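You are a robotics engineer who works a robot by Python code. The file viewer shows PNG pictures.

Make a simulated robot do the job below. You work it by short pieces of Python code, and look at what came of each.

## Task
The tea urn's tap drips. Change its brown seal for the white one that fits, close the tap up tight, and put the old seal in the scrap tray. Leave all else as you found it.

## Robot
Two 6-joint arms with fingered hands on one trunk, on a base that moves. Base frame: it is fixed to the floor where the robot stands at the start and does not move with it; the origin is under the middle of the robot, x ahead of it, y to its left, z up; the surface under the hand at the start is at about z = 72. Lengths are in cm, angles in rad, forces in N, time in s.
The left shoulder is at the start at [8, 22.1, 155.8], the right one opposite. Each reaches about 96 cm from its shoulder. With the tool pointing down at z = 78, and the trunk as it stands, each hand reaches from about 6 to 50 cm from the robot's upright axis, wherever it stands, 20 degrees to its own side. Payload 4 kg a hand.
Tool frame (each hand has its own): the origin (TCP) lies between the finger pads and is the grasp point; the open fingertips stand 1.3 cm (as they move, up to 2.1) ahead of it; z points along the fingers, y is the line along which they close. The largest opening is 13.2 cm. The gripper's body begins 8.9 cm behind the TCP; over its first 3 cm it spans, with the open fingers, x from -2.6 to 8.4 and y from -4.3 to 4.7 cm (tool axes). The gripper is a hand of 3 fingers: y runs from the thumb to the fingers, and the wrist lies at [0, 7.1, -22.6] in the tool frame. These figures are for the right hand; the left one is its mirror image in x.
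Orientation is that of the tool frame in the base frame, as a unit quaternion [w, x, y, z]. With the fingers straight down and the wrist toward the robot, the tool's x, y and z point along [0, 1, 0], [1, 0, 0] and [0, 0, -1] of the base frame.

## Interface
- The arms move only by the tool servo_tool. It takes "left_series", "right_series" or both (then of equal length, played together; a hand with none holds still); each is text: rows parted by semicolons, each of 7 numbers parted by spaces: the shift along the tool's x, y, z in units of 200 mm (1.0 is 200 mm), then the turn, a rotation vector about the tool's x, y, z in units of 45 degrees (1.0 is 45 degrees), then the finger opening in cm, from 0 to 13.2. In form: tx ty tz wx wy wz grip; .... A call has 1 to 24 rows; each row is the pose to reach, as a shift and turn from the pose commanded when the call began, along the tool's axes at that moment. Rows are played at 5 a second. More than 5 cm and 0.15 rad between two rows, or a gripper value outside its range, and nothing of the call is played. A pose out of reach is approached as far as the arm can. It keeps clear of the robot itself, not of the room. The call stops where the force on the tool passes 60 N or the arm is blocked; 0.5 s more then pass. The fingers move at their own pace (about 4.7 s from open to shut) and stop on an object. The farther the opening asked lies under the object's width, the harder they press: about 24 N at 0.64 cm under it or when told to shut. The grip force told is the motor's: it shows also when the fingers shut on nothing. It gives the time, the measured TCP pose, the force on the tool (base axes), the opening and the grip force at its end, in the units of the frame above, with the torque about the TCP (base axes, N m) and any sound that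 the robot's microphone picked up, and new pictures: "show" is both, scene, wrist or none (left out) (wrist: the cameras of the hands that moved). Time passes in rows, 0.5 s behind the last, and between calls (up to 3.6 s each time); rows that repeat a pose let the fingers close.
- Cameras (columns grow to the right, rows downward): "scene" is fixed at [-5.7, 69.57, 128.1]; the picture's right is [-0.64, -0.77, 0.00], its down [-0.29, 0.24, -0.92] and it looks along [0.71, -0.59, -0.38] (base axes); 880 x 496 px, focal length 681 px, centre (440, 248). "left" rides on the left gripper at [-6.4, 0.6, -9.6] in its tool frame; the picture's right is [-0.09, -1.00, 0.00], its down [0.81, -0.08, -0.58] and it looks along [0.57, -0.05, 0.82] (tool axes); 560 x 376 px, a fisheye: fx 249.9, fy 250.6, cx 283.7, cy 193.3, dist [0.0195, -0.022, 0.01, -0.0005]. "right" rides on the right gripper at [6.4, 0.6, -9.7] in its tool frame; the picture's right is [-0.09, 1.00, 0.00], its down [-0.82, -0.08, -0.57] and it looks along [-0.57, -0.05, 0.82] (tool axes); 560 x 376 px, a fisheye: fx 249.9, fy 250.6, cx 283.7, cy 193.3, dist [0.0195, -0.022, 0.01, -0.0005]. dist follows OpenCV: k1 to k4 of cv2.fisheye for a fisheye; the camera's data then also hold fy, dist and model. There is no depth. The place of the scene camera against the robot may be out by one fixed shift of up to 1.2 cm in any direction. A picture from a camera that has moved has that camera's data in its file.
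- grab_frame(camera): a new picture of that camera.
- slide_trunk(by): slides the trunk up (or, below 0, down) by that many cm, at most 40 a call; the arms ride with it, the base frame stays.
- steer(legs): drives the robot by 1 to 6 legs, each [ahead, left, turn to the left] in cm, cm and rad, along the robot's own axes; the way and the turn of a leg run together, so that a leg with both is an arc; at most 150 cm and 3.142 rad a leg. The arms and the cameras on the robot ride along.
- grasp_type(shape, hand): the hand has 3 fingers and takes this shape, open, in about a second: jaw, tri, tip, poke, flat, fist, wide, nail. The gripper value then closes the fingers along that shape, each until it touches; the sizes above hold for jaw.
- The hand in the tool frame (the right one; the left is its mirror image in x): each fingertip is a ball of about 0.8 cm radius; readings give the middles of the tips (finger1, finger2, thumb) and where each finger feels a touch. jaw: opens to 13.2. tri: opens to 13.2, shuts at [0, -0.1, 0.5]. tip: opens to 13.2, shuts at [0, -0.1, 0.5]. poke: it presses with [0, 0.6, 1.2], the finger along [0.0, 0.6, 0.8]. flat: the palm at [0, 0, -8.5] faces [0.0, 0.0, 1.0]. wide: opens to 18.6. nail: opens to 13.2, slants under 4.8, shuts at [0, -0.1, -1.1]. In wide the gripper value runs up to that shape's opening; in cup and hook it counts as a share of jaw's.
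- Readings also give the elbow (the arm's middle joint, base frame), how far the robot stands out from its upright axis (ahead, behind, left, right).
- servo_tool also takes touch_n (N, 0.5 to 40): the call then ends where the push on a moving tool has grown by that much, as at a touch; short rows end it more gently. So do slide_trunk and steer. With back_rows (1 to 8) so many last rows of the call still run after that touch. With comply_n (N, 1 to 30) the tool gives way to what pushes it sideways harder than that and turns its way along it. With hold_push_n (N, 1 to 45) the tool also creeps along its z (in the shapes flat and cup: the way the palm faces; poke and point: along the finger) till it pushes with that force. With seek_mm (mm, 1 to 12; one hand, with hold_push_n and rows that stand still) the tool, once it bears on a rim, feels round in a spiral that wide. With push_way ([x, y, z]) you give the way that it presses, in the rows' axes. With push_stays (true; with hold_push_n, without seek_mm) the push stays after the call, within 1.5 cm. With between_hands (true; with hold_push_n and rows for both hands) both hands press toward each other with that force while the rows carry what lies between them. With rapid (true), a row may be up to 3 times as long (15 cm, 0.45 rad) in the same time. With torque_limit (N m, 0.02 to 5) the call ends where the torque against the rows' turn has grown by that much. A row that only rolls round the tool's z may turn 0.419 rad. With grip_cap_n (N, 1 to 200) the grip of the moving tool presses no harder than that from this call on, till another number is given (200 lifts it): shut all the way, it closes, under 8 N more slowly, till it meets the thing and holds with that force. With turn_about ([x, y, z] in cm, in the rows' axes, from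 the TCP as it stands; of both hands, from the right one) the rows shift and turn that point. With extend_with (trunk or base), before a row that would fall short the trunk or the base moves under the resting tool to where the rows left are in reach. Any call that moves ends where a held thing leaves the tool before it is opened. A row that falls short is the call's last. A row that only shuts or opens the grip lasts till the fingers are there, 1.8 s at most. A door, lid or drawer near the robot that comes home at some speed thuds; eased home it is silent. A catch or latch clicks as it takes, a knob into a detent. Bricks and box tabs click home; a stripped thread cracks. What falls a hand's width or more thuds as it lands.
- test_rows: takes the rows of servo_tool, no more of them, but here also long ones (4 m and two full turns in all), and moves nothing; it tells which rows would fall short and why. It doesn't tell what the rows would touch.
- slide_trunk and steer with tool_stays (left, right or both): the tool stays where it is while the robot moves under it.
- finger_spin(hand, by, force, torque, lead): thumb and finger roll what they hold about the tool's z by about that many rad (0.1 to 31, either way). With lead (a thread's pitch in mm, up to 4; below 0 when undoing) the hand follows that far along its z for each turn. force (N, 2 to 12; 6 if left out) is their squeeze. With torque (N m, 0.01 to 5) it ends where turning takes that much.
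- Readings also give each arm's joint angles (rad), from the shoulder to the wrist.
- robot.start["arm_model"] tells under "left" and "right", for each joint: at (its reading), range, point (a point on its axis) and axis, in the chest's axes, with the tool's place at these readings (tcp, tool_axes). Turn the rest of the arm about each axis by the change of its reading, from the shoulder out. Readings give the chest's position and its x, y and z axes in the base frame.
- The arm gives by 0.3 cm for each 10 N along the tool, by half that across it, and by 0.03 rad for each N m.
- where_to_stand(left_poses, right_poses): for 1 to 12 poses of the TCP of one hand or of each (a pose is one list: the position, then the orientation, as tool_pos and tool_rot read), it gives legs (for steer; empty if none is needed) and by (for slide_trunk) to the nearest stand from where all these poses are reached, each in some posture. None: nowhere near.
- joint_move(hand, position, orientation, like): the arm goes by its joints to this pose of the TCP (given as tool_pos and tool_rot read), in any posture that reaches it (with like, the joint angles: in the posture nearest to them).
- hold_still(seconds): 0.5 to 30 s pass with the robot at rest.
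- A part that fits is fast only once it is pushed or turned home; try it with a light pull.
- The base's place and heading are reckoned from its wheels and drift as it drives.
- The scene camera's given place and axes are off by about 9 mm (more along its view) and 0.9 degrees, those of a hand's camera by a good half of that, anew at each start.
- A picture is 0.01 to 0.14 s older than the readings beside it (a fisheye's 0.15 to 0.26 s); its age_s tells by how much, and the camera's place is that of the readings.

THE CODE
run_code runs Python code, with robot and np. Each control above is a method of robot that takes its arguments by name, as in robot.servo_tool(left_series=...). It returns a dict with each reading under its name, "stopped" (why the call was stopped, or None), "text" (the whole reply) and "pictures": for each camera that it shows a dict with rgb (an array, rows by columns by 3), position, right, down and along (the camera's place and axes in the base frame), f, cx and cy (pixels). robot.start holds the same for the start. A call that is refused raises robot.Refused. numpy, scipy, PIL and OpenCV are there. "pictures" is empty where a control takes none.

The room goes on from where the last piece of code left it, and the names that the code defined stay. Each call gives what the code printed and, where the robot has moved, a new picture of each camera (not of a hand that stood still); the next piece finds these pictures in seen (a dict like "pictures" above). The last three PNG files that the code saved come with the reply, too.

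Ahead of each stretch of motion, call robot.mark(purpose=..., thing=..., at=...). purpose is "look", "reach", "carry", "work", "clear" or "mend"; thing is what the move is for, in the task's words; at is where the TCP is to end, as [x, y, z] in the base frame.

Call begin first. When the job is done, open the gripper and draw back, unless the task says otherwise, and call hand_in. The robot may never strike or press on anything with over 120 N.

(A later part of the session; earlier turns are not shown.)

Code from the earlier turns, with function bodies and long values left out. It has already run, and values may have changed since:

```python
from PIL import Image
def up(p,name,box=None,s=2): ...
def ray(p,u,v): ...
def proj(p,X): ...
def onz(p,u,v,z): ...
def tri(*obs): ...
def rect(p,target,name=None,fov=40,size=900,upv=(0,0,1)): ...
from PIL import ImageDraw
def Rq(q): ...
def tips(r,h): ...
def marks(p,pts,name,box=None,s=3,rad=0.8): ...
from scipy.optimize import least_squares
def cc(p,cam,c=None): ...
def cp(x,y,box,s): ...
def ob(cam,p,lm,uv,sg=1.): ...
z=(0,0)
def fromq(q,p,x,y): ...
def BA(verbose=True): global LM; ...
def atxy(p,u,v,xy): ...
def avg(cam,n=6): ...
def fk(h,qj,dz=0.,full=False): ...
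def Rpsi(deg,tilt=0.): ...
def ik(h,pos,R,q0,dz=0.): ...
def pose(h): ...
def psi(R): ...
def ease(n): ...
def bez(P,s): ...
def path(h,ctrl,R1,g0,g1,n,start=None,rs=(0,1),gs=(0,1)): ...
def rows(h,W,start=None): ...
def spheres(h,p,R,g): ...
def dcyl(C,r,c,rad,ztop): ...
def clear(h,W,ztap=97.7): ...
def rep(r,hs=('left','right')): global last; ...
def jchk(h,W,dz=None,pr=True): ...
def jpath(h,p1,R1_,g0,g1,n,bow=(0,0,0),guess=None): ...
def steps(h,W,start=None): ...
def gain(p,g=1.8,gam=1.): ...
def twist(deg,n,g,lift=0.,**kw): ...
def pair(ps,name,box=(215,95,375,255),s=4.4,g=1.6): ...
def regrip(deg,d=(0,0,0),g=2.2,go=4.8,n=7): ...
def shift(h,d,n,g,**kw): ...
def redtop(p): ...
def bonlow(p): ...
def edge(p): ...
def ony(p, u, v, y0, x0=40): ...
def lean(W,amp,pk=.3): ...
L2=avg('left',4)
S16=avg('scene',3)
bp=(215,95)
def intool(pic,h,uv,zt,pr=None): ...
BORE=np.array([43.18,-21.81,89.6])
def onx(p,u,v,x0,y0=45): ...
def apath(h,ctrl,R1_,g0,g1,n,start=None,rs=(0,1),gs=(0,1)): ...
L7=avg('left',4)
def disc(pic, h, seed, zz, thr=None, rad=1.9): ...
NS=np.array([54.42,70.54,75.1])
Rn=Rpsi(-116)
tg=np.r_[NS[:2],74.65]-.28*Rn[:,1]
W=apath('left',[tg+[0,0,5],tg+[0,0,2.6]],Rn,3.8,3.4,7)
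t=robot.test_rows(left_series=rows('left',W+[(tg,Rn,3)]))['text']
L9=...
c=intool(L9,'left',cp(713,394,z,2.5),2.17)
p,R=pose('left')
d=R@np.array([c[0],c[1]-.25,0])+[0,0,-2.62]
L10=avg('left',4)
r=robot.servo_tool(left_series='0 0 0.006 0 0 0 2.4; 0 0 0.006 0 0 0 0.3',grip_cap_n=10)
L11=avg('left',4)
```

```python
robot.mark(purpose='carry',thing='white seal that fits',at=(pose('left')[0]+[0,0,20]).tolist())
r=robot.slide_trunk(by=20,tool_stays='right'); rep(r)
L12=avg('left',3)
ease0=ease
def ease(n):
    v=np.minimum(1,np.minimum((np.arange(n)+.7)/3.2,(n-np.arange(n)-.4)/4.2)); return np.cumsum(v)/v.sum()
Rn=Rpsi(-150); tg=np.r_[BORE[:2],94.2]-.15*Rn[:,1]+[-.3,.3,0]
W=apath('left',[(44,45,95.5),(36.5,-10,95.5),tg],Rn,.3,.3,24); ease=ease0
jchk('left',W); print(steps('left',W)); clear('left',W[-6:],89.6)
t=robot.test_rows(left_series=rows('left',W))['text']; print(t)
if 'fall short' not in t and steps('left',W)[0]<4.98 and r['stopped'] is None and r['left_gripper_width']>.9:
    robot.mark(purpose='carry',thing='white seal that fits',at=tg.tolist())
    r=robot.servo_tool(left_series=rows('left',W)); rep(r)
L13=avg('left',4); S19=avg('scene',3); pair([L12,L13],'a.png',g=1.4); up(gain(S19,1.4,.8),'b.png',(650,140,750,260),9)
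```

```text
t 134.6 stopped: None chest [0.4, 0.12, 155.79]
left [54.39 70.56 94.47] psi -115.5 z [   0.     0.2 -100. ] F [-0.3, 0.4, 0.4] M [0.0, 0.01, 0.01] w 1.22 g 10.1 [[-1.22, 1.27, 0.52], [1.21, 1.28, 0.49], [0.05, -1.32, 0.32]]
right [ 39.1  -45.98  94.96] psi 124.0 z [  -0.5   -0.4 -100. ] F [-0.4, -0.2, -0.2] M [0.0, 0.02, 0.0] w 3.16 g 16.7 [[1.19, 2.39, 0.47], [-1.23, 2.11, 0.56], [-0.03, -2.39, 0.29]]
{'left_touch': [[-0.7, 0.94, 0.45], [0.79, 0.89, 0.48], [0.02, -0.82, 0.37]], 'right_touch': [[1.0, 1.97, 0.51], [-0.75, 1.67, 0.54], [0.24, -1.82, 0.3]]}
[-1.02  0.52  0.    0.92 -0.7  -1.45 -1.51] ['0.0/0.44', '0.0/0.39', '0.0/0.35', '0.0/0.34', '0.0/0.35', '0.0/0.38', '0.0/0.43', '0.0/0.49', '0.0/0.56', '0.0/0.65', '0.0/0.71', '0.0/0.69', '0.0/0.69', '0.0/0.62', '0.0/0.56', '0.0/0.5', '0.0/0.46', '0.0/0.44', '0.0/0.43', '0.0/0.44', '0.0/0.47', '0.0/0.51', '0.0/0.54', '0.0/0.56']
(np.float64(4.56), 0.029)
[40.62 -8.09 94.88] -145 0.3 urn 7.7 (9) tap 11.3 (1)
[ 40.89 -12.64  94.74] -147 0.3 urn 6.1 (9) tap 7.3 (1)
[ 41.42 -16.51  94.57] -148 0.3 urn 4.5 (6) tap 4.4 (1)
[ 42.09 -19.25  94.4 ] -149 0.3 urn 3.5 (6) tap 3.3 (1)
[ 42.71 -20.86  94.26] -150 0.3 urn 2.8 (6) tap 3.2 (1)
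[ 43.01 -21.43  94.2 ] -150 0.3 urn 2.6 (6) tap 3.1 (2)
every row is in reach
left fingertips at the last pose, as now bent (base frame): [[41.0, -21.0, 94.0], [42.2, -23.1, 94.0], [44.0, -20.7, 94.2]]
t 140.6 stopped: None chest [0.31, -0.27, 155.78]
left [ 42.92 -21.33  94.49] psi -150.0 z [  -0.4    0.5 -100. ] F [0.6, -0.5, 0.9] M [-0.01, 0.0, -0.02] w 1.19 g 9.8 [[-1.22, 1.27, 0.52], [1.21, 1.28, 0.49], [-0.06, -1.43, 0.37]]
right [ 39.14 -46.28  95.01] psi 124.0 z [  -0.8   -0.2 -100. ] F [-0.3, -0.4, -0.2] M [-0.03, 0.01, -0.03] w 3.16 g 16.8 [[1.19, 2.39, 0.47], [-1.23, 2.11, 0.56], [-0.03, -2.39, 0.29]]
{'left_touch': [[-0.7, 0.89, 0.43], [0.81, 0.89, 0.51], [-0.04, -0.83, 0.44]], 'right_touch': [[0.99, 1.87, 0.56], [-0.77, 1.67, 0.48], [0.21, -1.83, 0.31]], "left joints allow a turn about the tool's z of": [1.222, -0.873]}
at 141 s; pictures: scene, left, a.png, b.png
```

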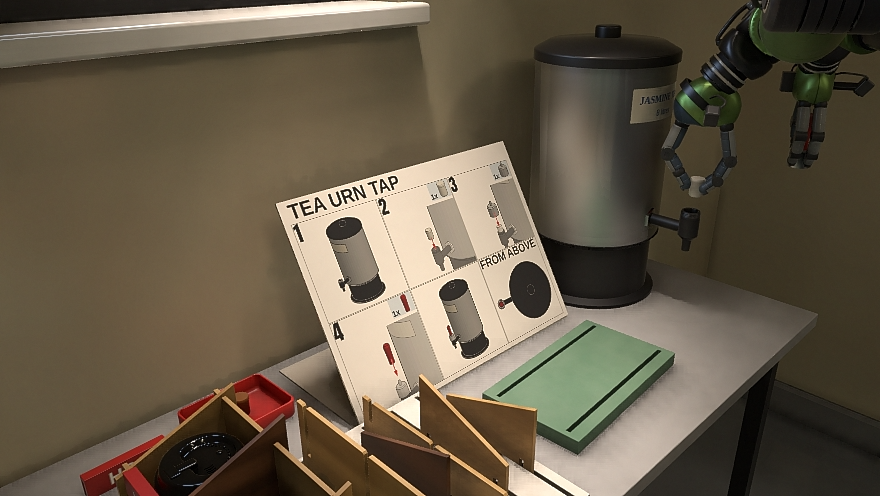

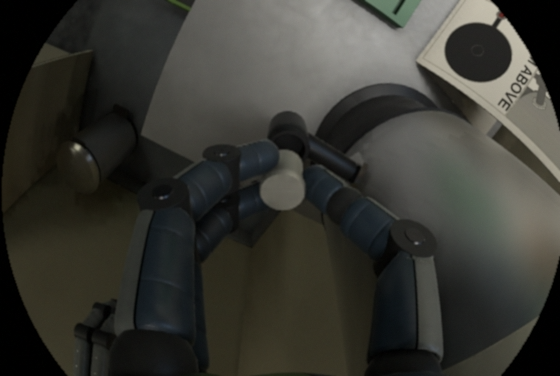

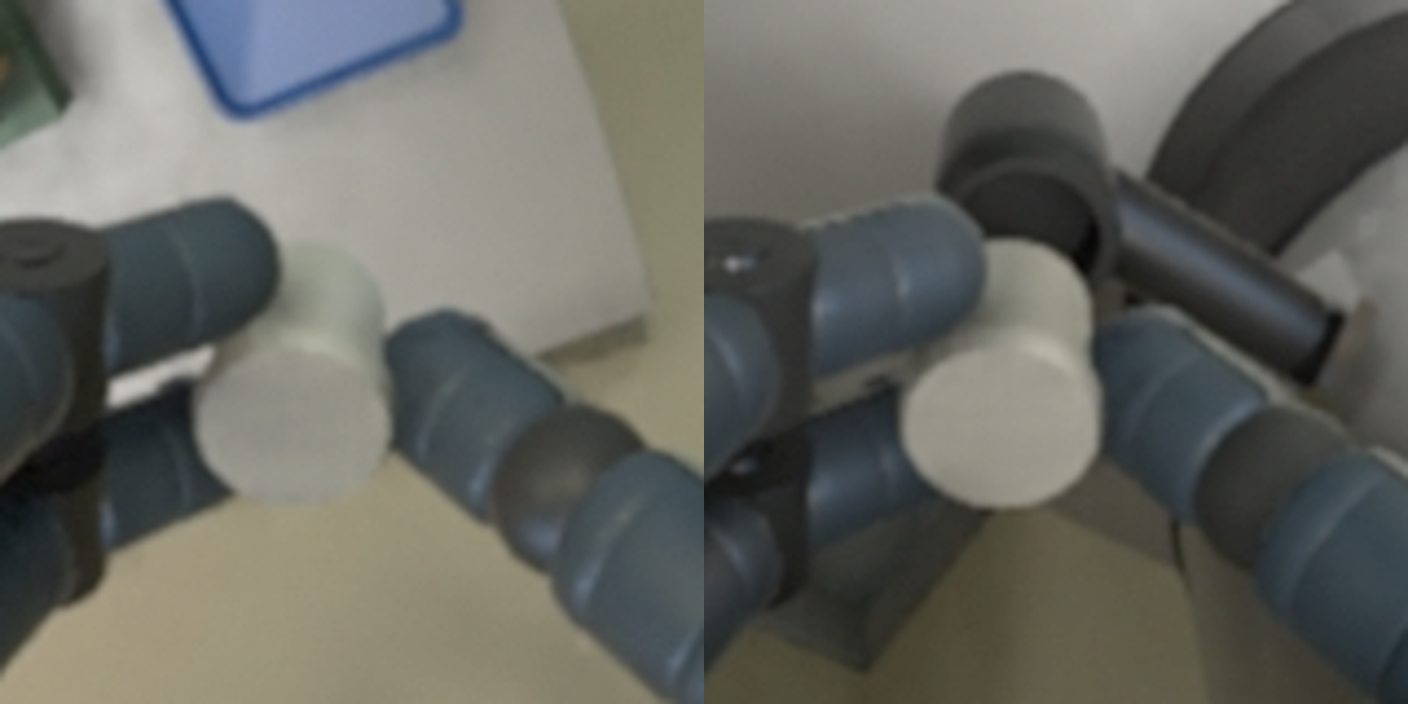

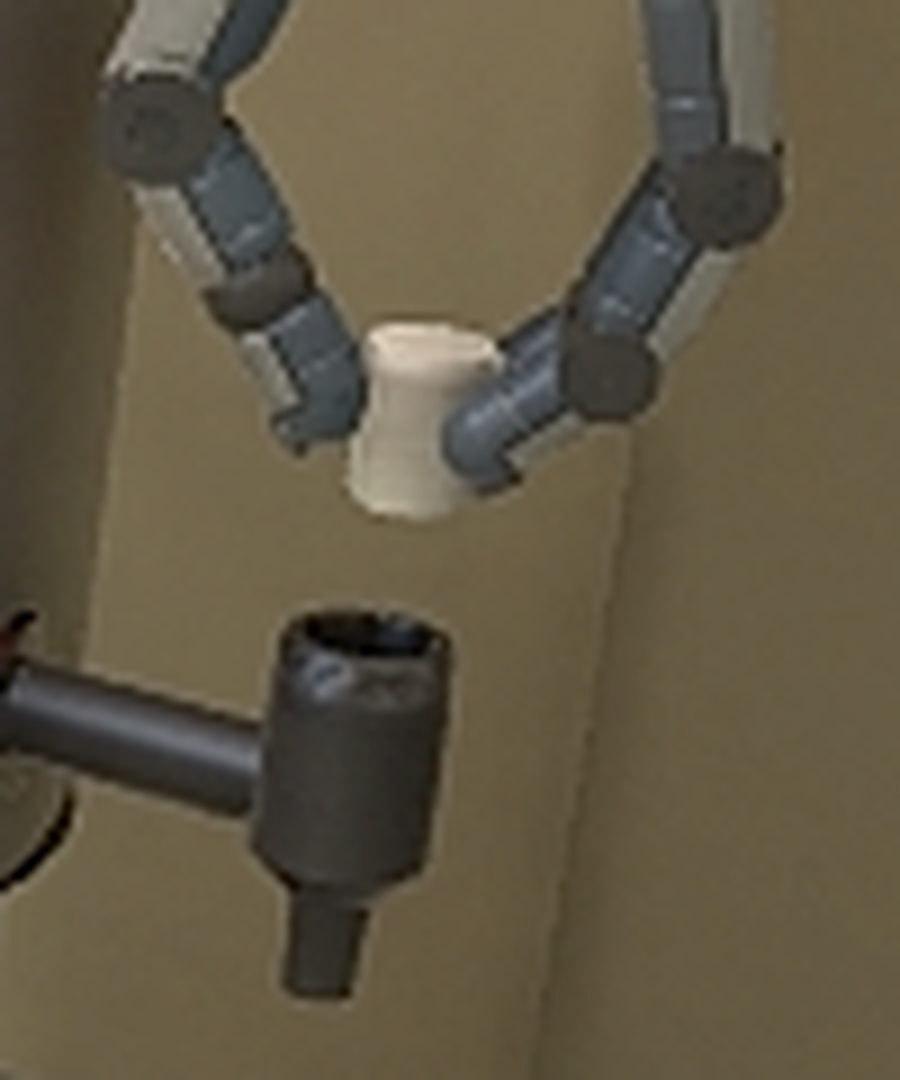

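```python
def fitc(pic,h,pts,zt,r=None,pr=None,off=704):
    X=np.array([intool(pic,h,cp(x-off,y,bp,4.4),zt,pr)[:2] for x,y in pts])
    if r is None: s=least_squares(lambda x:np.hypot(*(X-x[:2]).T)-x[2],[*X.mean(0),1])
    else: s=least_squares(lambda x:np.hypot(*(X-x[:2]).T)-r,X.mean(0)+[.3 if h=='left' else -.3,0])
    return s.x,s.fun
def overlay(pic,h,circ,name,s=7,box=(235,100,335,225),g=1.5,pr=None):
    p,R=pr or pose(h); im=Image.fromarray(gain(pic,g,.7)['rgb']).crop(box); im=im.resize((im.width*s,im.height*s),Image.LANCZOS); d=ImageDraw.Draw(im)
    for c,rr,col in circ:
        a=np.linspace(0,2*np.pi,40); X=p+(np.array(c)+np.c_[rr*np.cos(a),rr*np.sin(a),0*a])@R.T
        for u,v in (proj(cc(pic,h),X)+.5-box[:2])*s: d.ellipse([u-1,v-1,u+1,v+1],fill=col)
    im.save(name)
p,R=pose('left'); S=cc(S19,'scene')
print('scene',[atxy(S,*cp(x,y,(650,140),9),p[:2]+.2*R[:2,1]) for x,y in [(433,343),(408,497),(364,633)]])
top=fitc(L13,'left',[(902,420),(1103,420),(1003,507),(930,478),(1078,478)],-.42); print('top',top)
bot=fitc(L13,'left',[(1016,238),(985,243),(1055,249),(1080,276),(1090,310)],1.95,.96); print('bot',bot)
zb=p[2]-89.6
bo=fitc(L13,'left',[(1026,170),(985,182),(1068,184),(1092,210),(1099,240)],zb,1.105); print('bore',bo,R.T@(BORE-p))
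overlay(L13,'left',[((*top[0][:2],-.42),top[0][2],'yellow'),((*bot[0],1.95),.96,'red'),((*bo[0],zb),1.105,'cyan')],'a.png')
```

```text
scene [array([ 42.69, -21.46,  95.19]), array([ 42.71, -21.45,  92.48]), array([ 43.03, -21.27,  89.99])]
top (array([0.24, 0.18, 1.08]), array([ 0.01, -0.  ,  0.02, -0.02, -0.01]))
bot (array([0.07, 0.09]), array([ 0.01, -0.  ,  0.01, -0.02,  0.01]))
bore (array([ 0.5 , -0.13]), array([ 0.01, -0.  , -0.01, -0.  ,  0.01])) [0.58 0.01 4.89]
at 141 s; pictures: a.png
```

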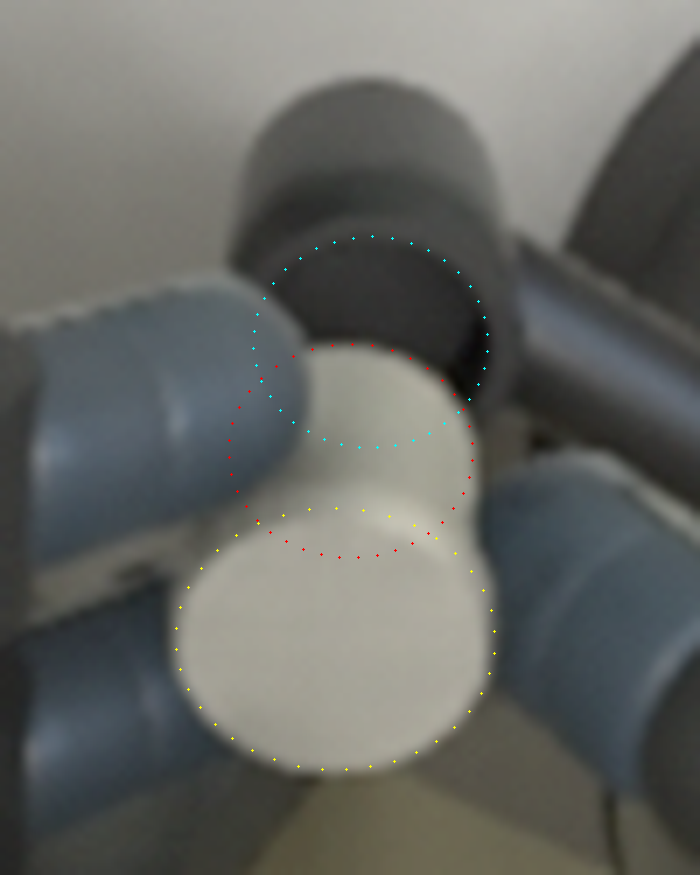

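```python
p,R=pose('left'); lat=np.array([.46,-.25])
zs=[.3,.8,1.4,1.9,2.3,2.6,2.85,3.1,3.3,3.5,3.65,3.8,3.95,4.1]; fs=[.2,.55,.85,1]+[1]*10
robot.mark(purpose='carry',thing='white seal that fits',at=(p+R@np.r_[lat,3.7]).tolist())
r=robot.servo_tool(left_series='; '.join('%.5f %.5f %.5f 0 0 0 0.3'%(*(lat*f/20),zz/20) for f,zz in zip(fs,zs)),touch_n=3.5); rep(r,['left'])
L14=avg('left',4); S20=avg('scene',3); pair([L13,L14],'a.png',g=1.4); pair([S16,S20],'b.png',(660,170,730,260),10,1.4)
```

```text
t 143.5 stopped: stopped in row 12 (left hand): the force on the tool changed by as much as was asked; the commanded pose now lies on the row's line, as far along as the tool got chest [0.34, -0.29, 155.77]
left [ 43.3  -21.65  91.13] psi -150.0 z [  -0.4    0.5 -100. ] F [-0.2, 0.8, 0.2] M [0.04, 0.02, 0.03] w 1.19 g 9.7 [[-1.22, 1.24, 0.56], [1.21, 1.28, 0.49], [-0.02, -1.56, 0.42]]
{'left_touch': [[-0.66, 0.91, 0.66], [0.76, 0.78, 0.53], [0.05, -0.74, 0.41]], 'right_touch': [[1.01, 1.89, 0.53], [-0.84, 1.72, 0.46], [0.2, -1.75, 0.27]], "left joints allow a turn about the tool's z of": [1.222, -0.349], 'stopped in row 12 (left hand)': "the force on the tool changed by as much as was asked; the commanded pose now lies on the row's line, as far along as the tool got"}
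at 144 s; pictures: scene, left, a.png, b.png
```

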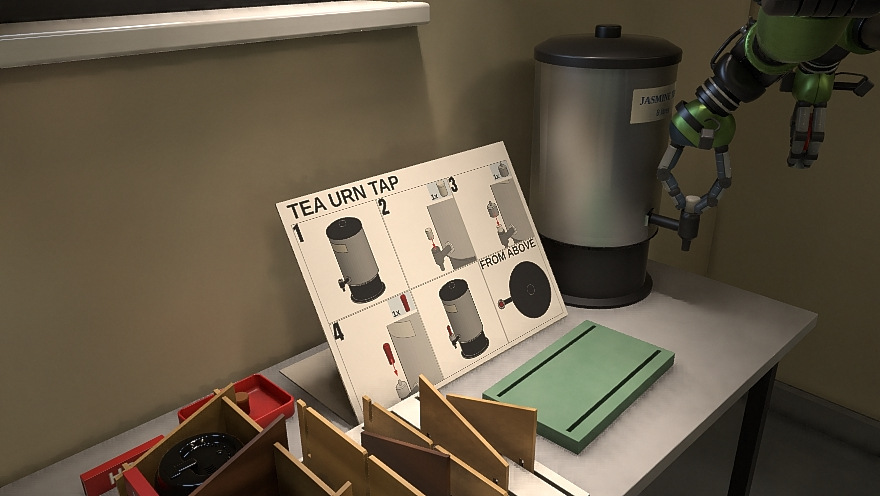

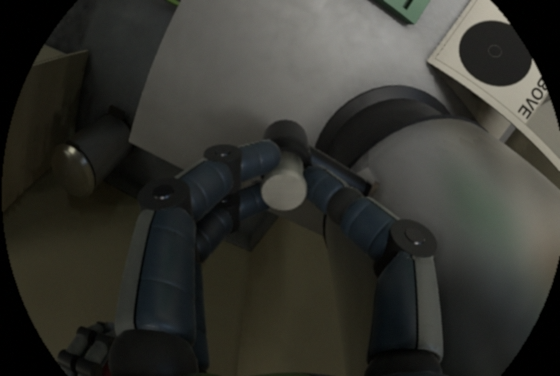

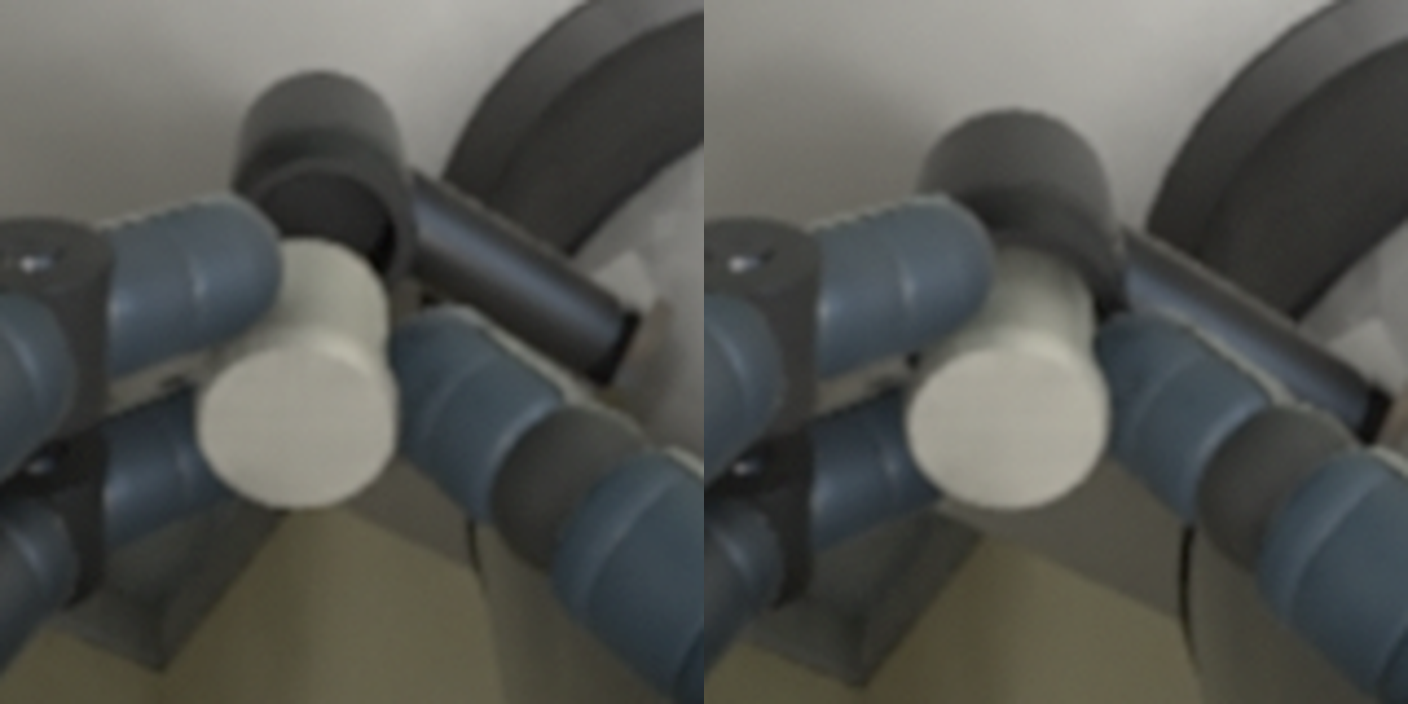

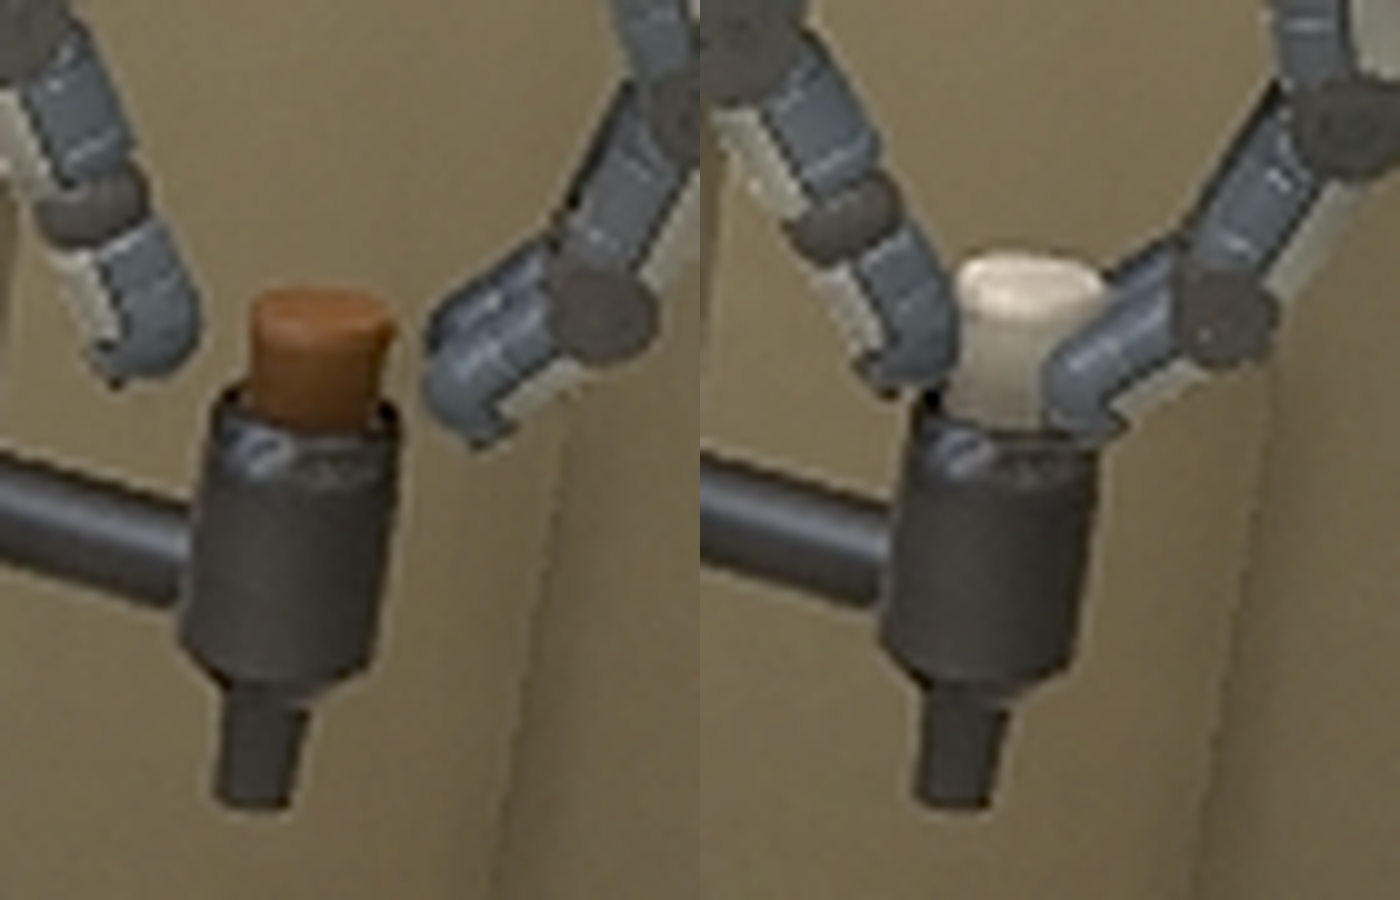

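```python
robot.mark(purpose='work',thing='white seal that fits',at=(pose('left')[0]-[0,0,.45]).tolist())
r=robot.servo_tool(left_series='; '.join(['0 -0.002 0 0 0 0 0.3']*4),hold_push_n=8); rep(r,['left'])
L15=avg('left',4); S21=avg('scene',3); pair([L14,L15],'a.png',g=1.4); pair([S16,S21],'b.png',(660,170,730,260),10,1.4)
```

```text
t 144.6 stopped: None chest [0.16, -0.26, 155.81]
left [ 43.29 -21.66  91.09] psi -150.0 z [  -0.6    0.6 -100. ] F [-2.4, 1.2, 7.0] M [0.04, 0.08, -0.06] w 1.19 g 9.6 [[-1.22, 1.24, 0.56], [1.21, 1.28, 0.49], [-0.02, -1.56, 0.42]]
{'left_mean force': [-1.98, 0.78, 7.83], 'left_touch': [[-0.75, 0.89, 0.94], [0.8, 0.89, 0.65], [-0.01, -0.76, 0.38]], 'right_mean force': [0.0, 0.38, -0.21], 'right_touch': [[1.03, 1.83, 0.51], [-0.74, 1.8, 0.58], [0.14, -1.85, 0.28]], "left joints allow a turn about the tool's z of": [1.222, -0.349]}
at 145 s; pictures: scene, a.png, b.png
```

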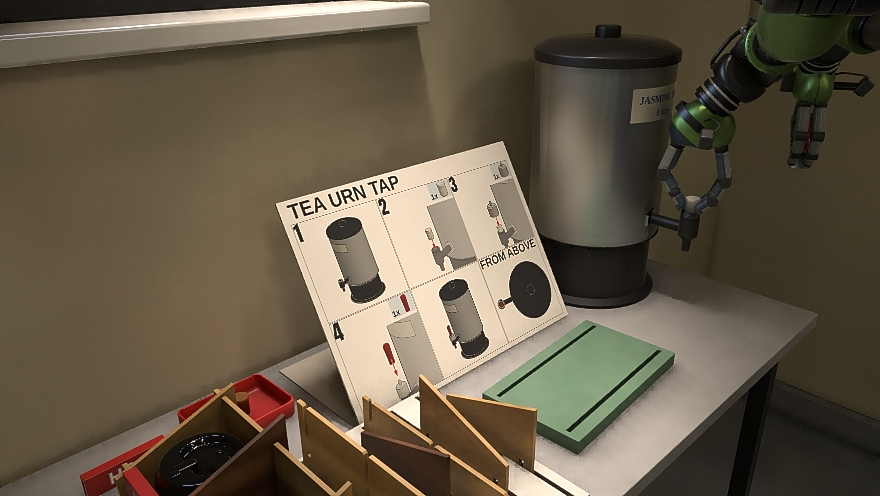

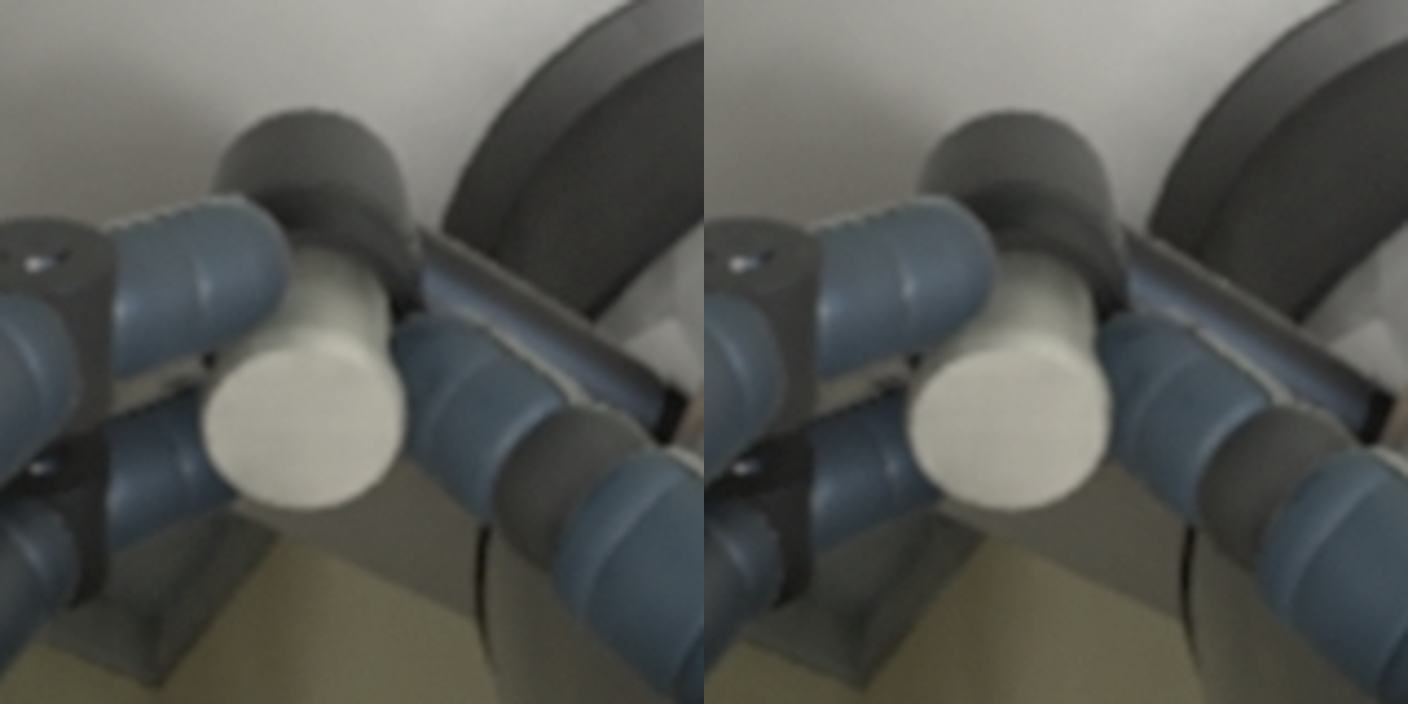

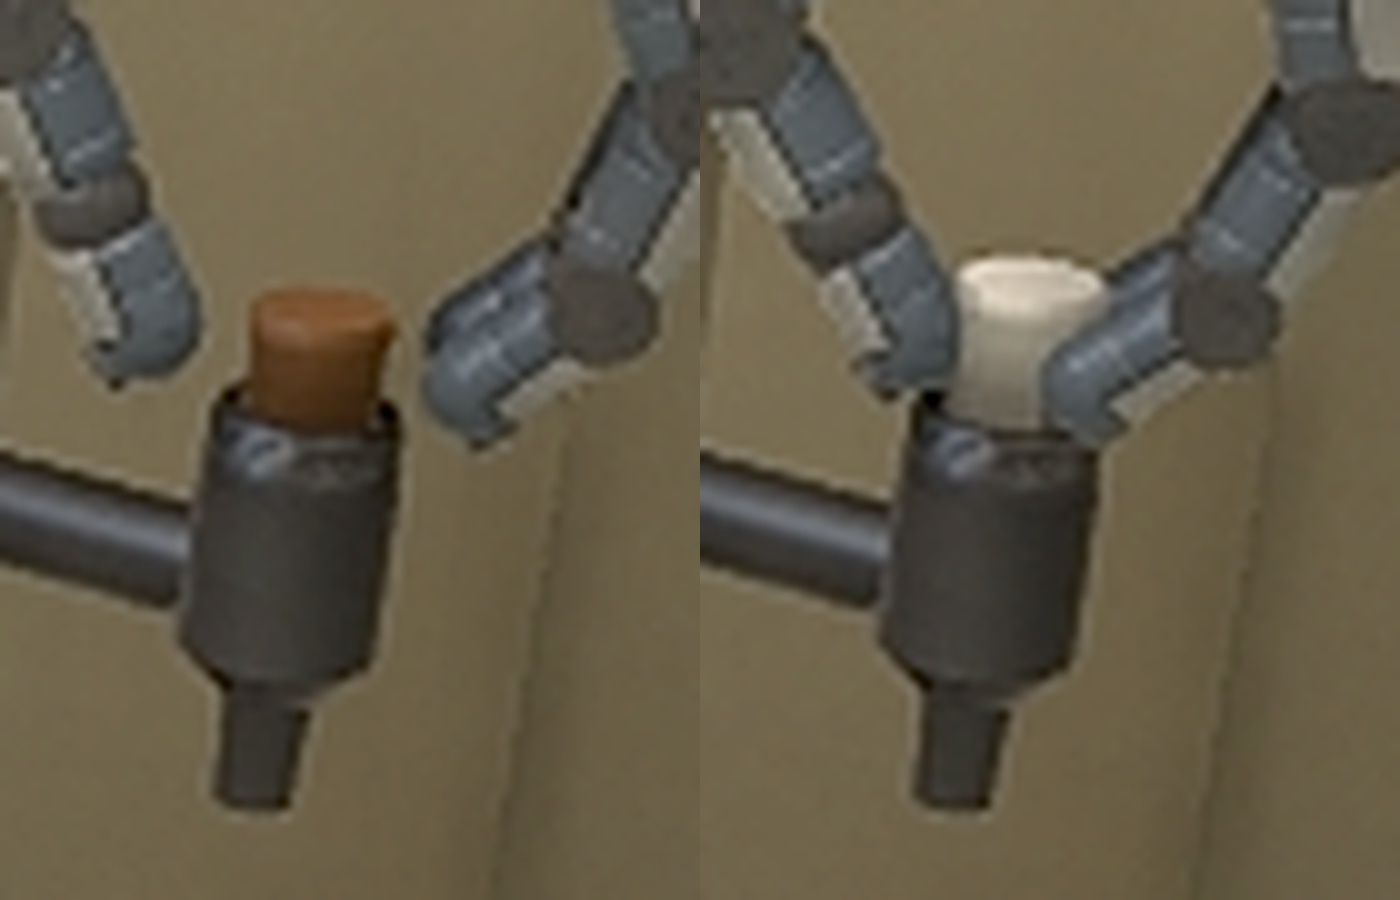

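```python
robot.mark(purpose='clear',thing='white seal that fits',at=(pose('left')[0]+[0,0,.1]).tolist())
r=robot.servo_tool(left_series='0 0 -0.014 0 0 0 0.3; 0 0 -0.014 0 0 0 2.8'); rep(r,['left'])
L16=avg('left',4); S22=avg('scene',3); pair([L2,L16],'a.png',g=1.4); pair([S16,S22],'b.png',(660,170,730,260),10,1.4)
```

```text
t 146.0 stopped: None chest [0.32, -0.2, 155.76]
left [ 43.19 -21.53  91.08] psi -150.0 z [  -0.4    0.5 -100. ] F [0.1, -1.0, -0.8] M [0.0, -0.02, -0.01] w 2.97 g 0.1 [[-1.21, 2.21, 0.49], [1.24, 2.28, 0.48], [0.02, -2.26, 0.38]]
{'right_touch': [[1.05, 1.96, 0.5], [-0.76, 1.66, 0.54], [0.21, -1.79, 0.32]], "left joints allow a turn about the tool's z of": [1.222, -0.524]}
at 146 s; pictures: scene, left, a.png, b.png
```

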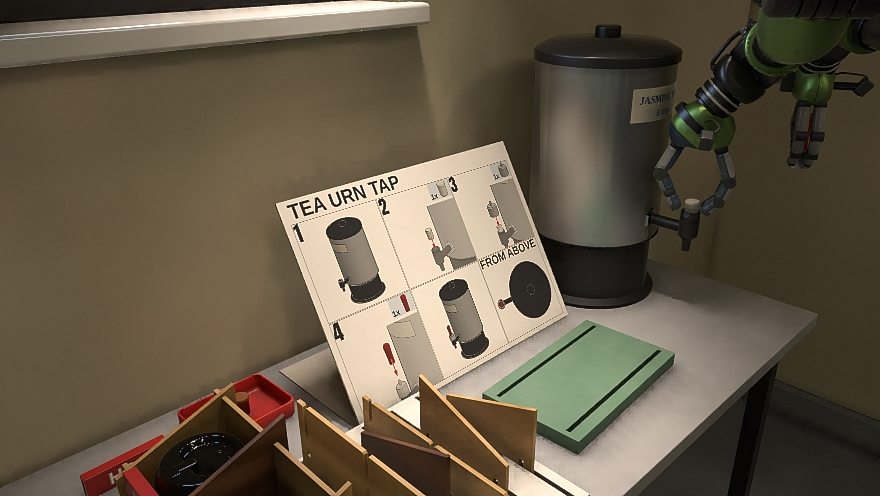

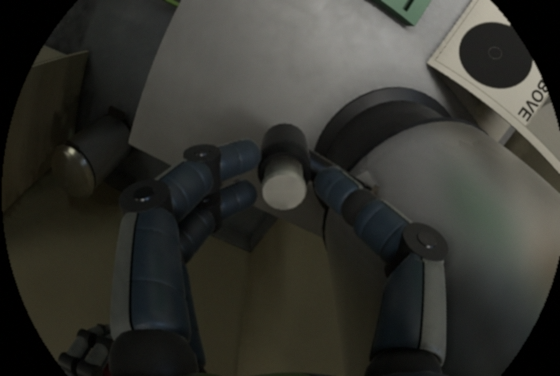

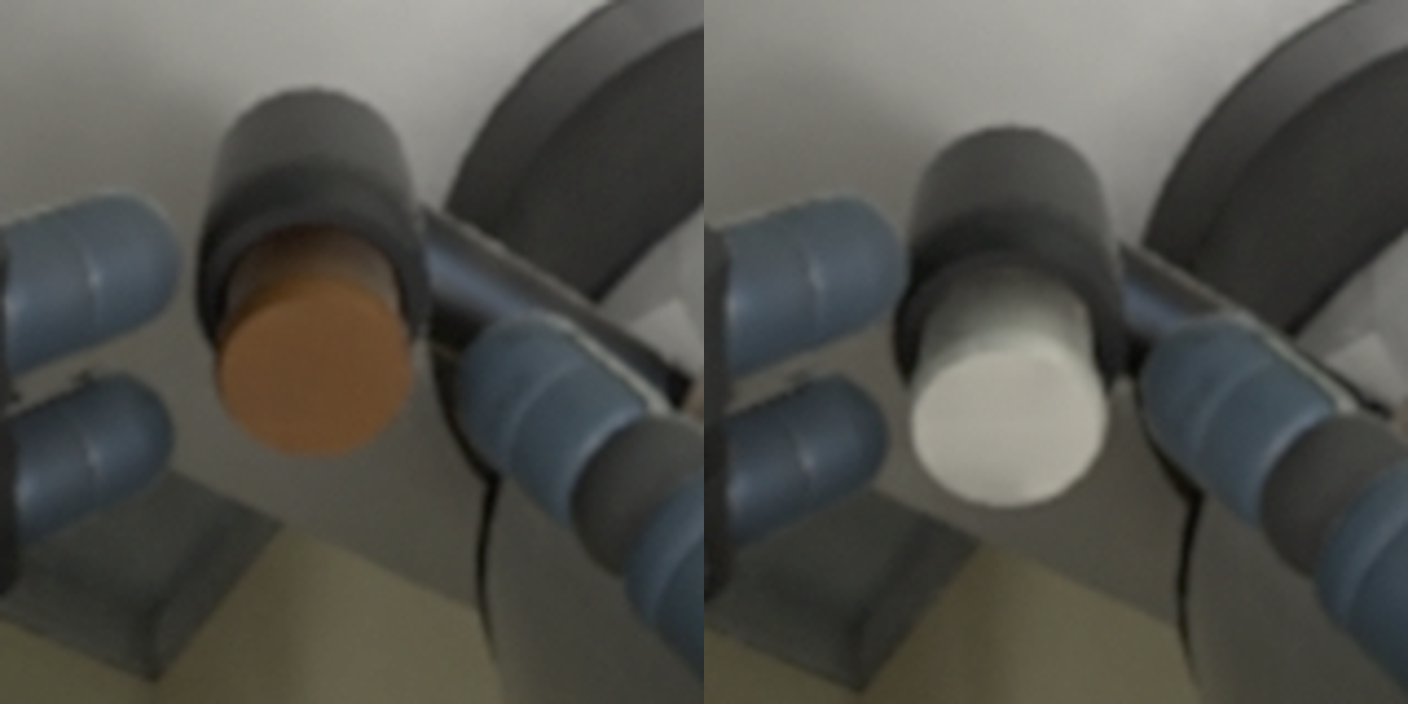

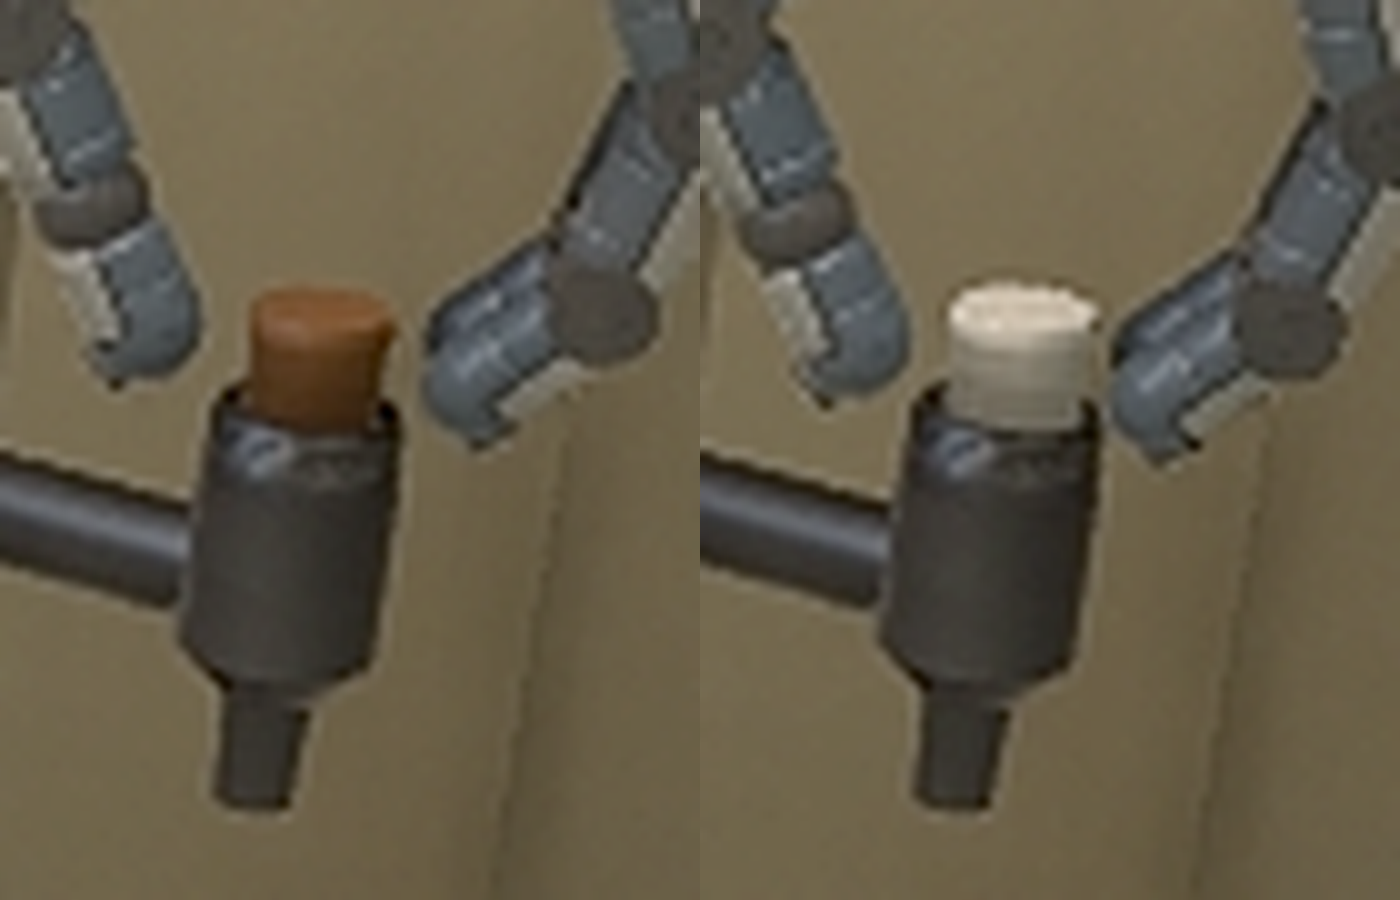

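```python
p,R=pose('left')
top=fitc(L16,'left',[(911,422),(1105,422),(1008,507),(938,480),(1080,480)],-.28); print(top)
lat=np.array([top[0][0]-.1,top[0][1]-.1])
robot.mark(purpose='work',thing='white seal that fits',at=(p+R@np.r_[lat,-1.5]).tolist())
f=lambda a,zz,g:'%.5f %.5f %.5f 0 0 0 %.2f'%(*(lat*a/20),-zz/20,g)
r=robot.servo_tool(left_series='; '.join([f(.2,.5,2.8),f(.6,1.3,2.8),f(.9,1.85,2.8),f(1,2.0,2.2),f(1,2.0,0.1)])); rep(r,['left'])
r=robot.servo_tool(left_series='; '.join(['0 0 0 0 0 0 0.1']*7),hold_push_n=10); rep(r,['left'])
L17=avg('left',4); S23=avg('scene',3); pair([L16,L17],'a.png',g=1.4); pair([S22,S23],'b.png',(660,170,730,260),10,1.4)
```

```text
(array([0.27, 0.14, 1.05]), array([ 0.01, -0.  ,  0.01, -0.01, -0.  ]))
t 149.1 stopped: None chest [0.31, -0.19, 155.76]
left [ 43.23 -21.75  93.04] psi -150.0 z [  -0.4    0.5 -100. ] F [-0.8, 0.2, 1.2] M [0.0, 0.01, -0.02] w 0.0 g 3.4 [[-1.19, 0.33, 0.55], [1.22, 0.42, 0.37], [0.0, -0.32, 0.22]]
{'right_touch': [[0.97, 1.9, 0.55], [-0.85, 1.82, 0.54], [0.23, -1.83, 0.38]], "left joints allow a turn about the tool's z of": [1.222, -0.698]}
t 150.6 stopped: None chest [0.16, -0.21, 155.7]
left [ 43.32 -21.77  92.67] psi -150.0 z [  -0.3    0.6 -100. ] F [-1.7, 1.9, 10.6] M [0.04, 0.02, 0.02] w 0.0 g 9.4 [[-1.14, 0.18, 0.4], [1.22, 0.42, 0.37], [0.0, -0.32, 0.22]]
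{'left_mean force': [-0.68, 1.92, 8.82], 'right_mean force': [0.11, 0.12, -0.49], 'right_touch': [[1.0, 1.93, 0.46], [-0.76, 1.72, 0.51], [0.21, -1.85, 0.27]], "left joints allow a turn about the tool's z of": [1.222, -0.524]}
at 151 s; pictures: scene, left, a.png, b.png
```

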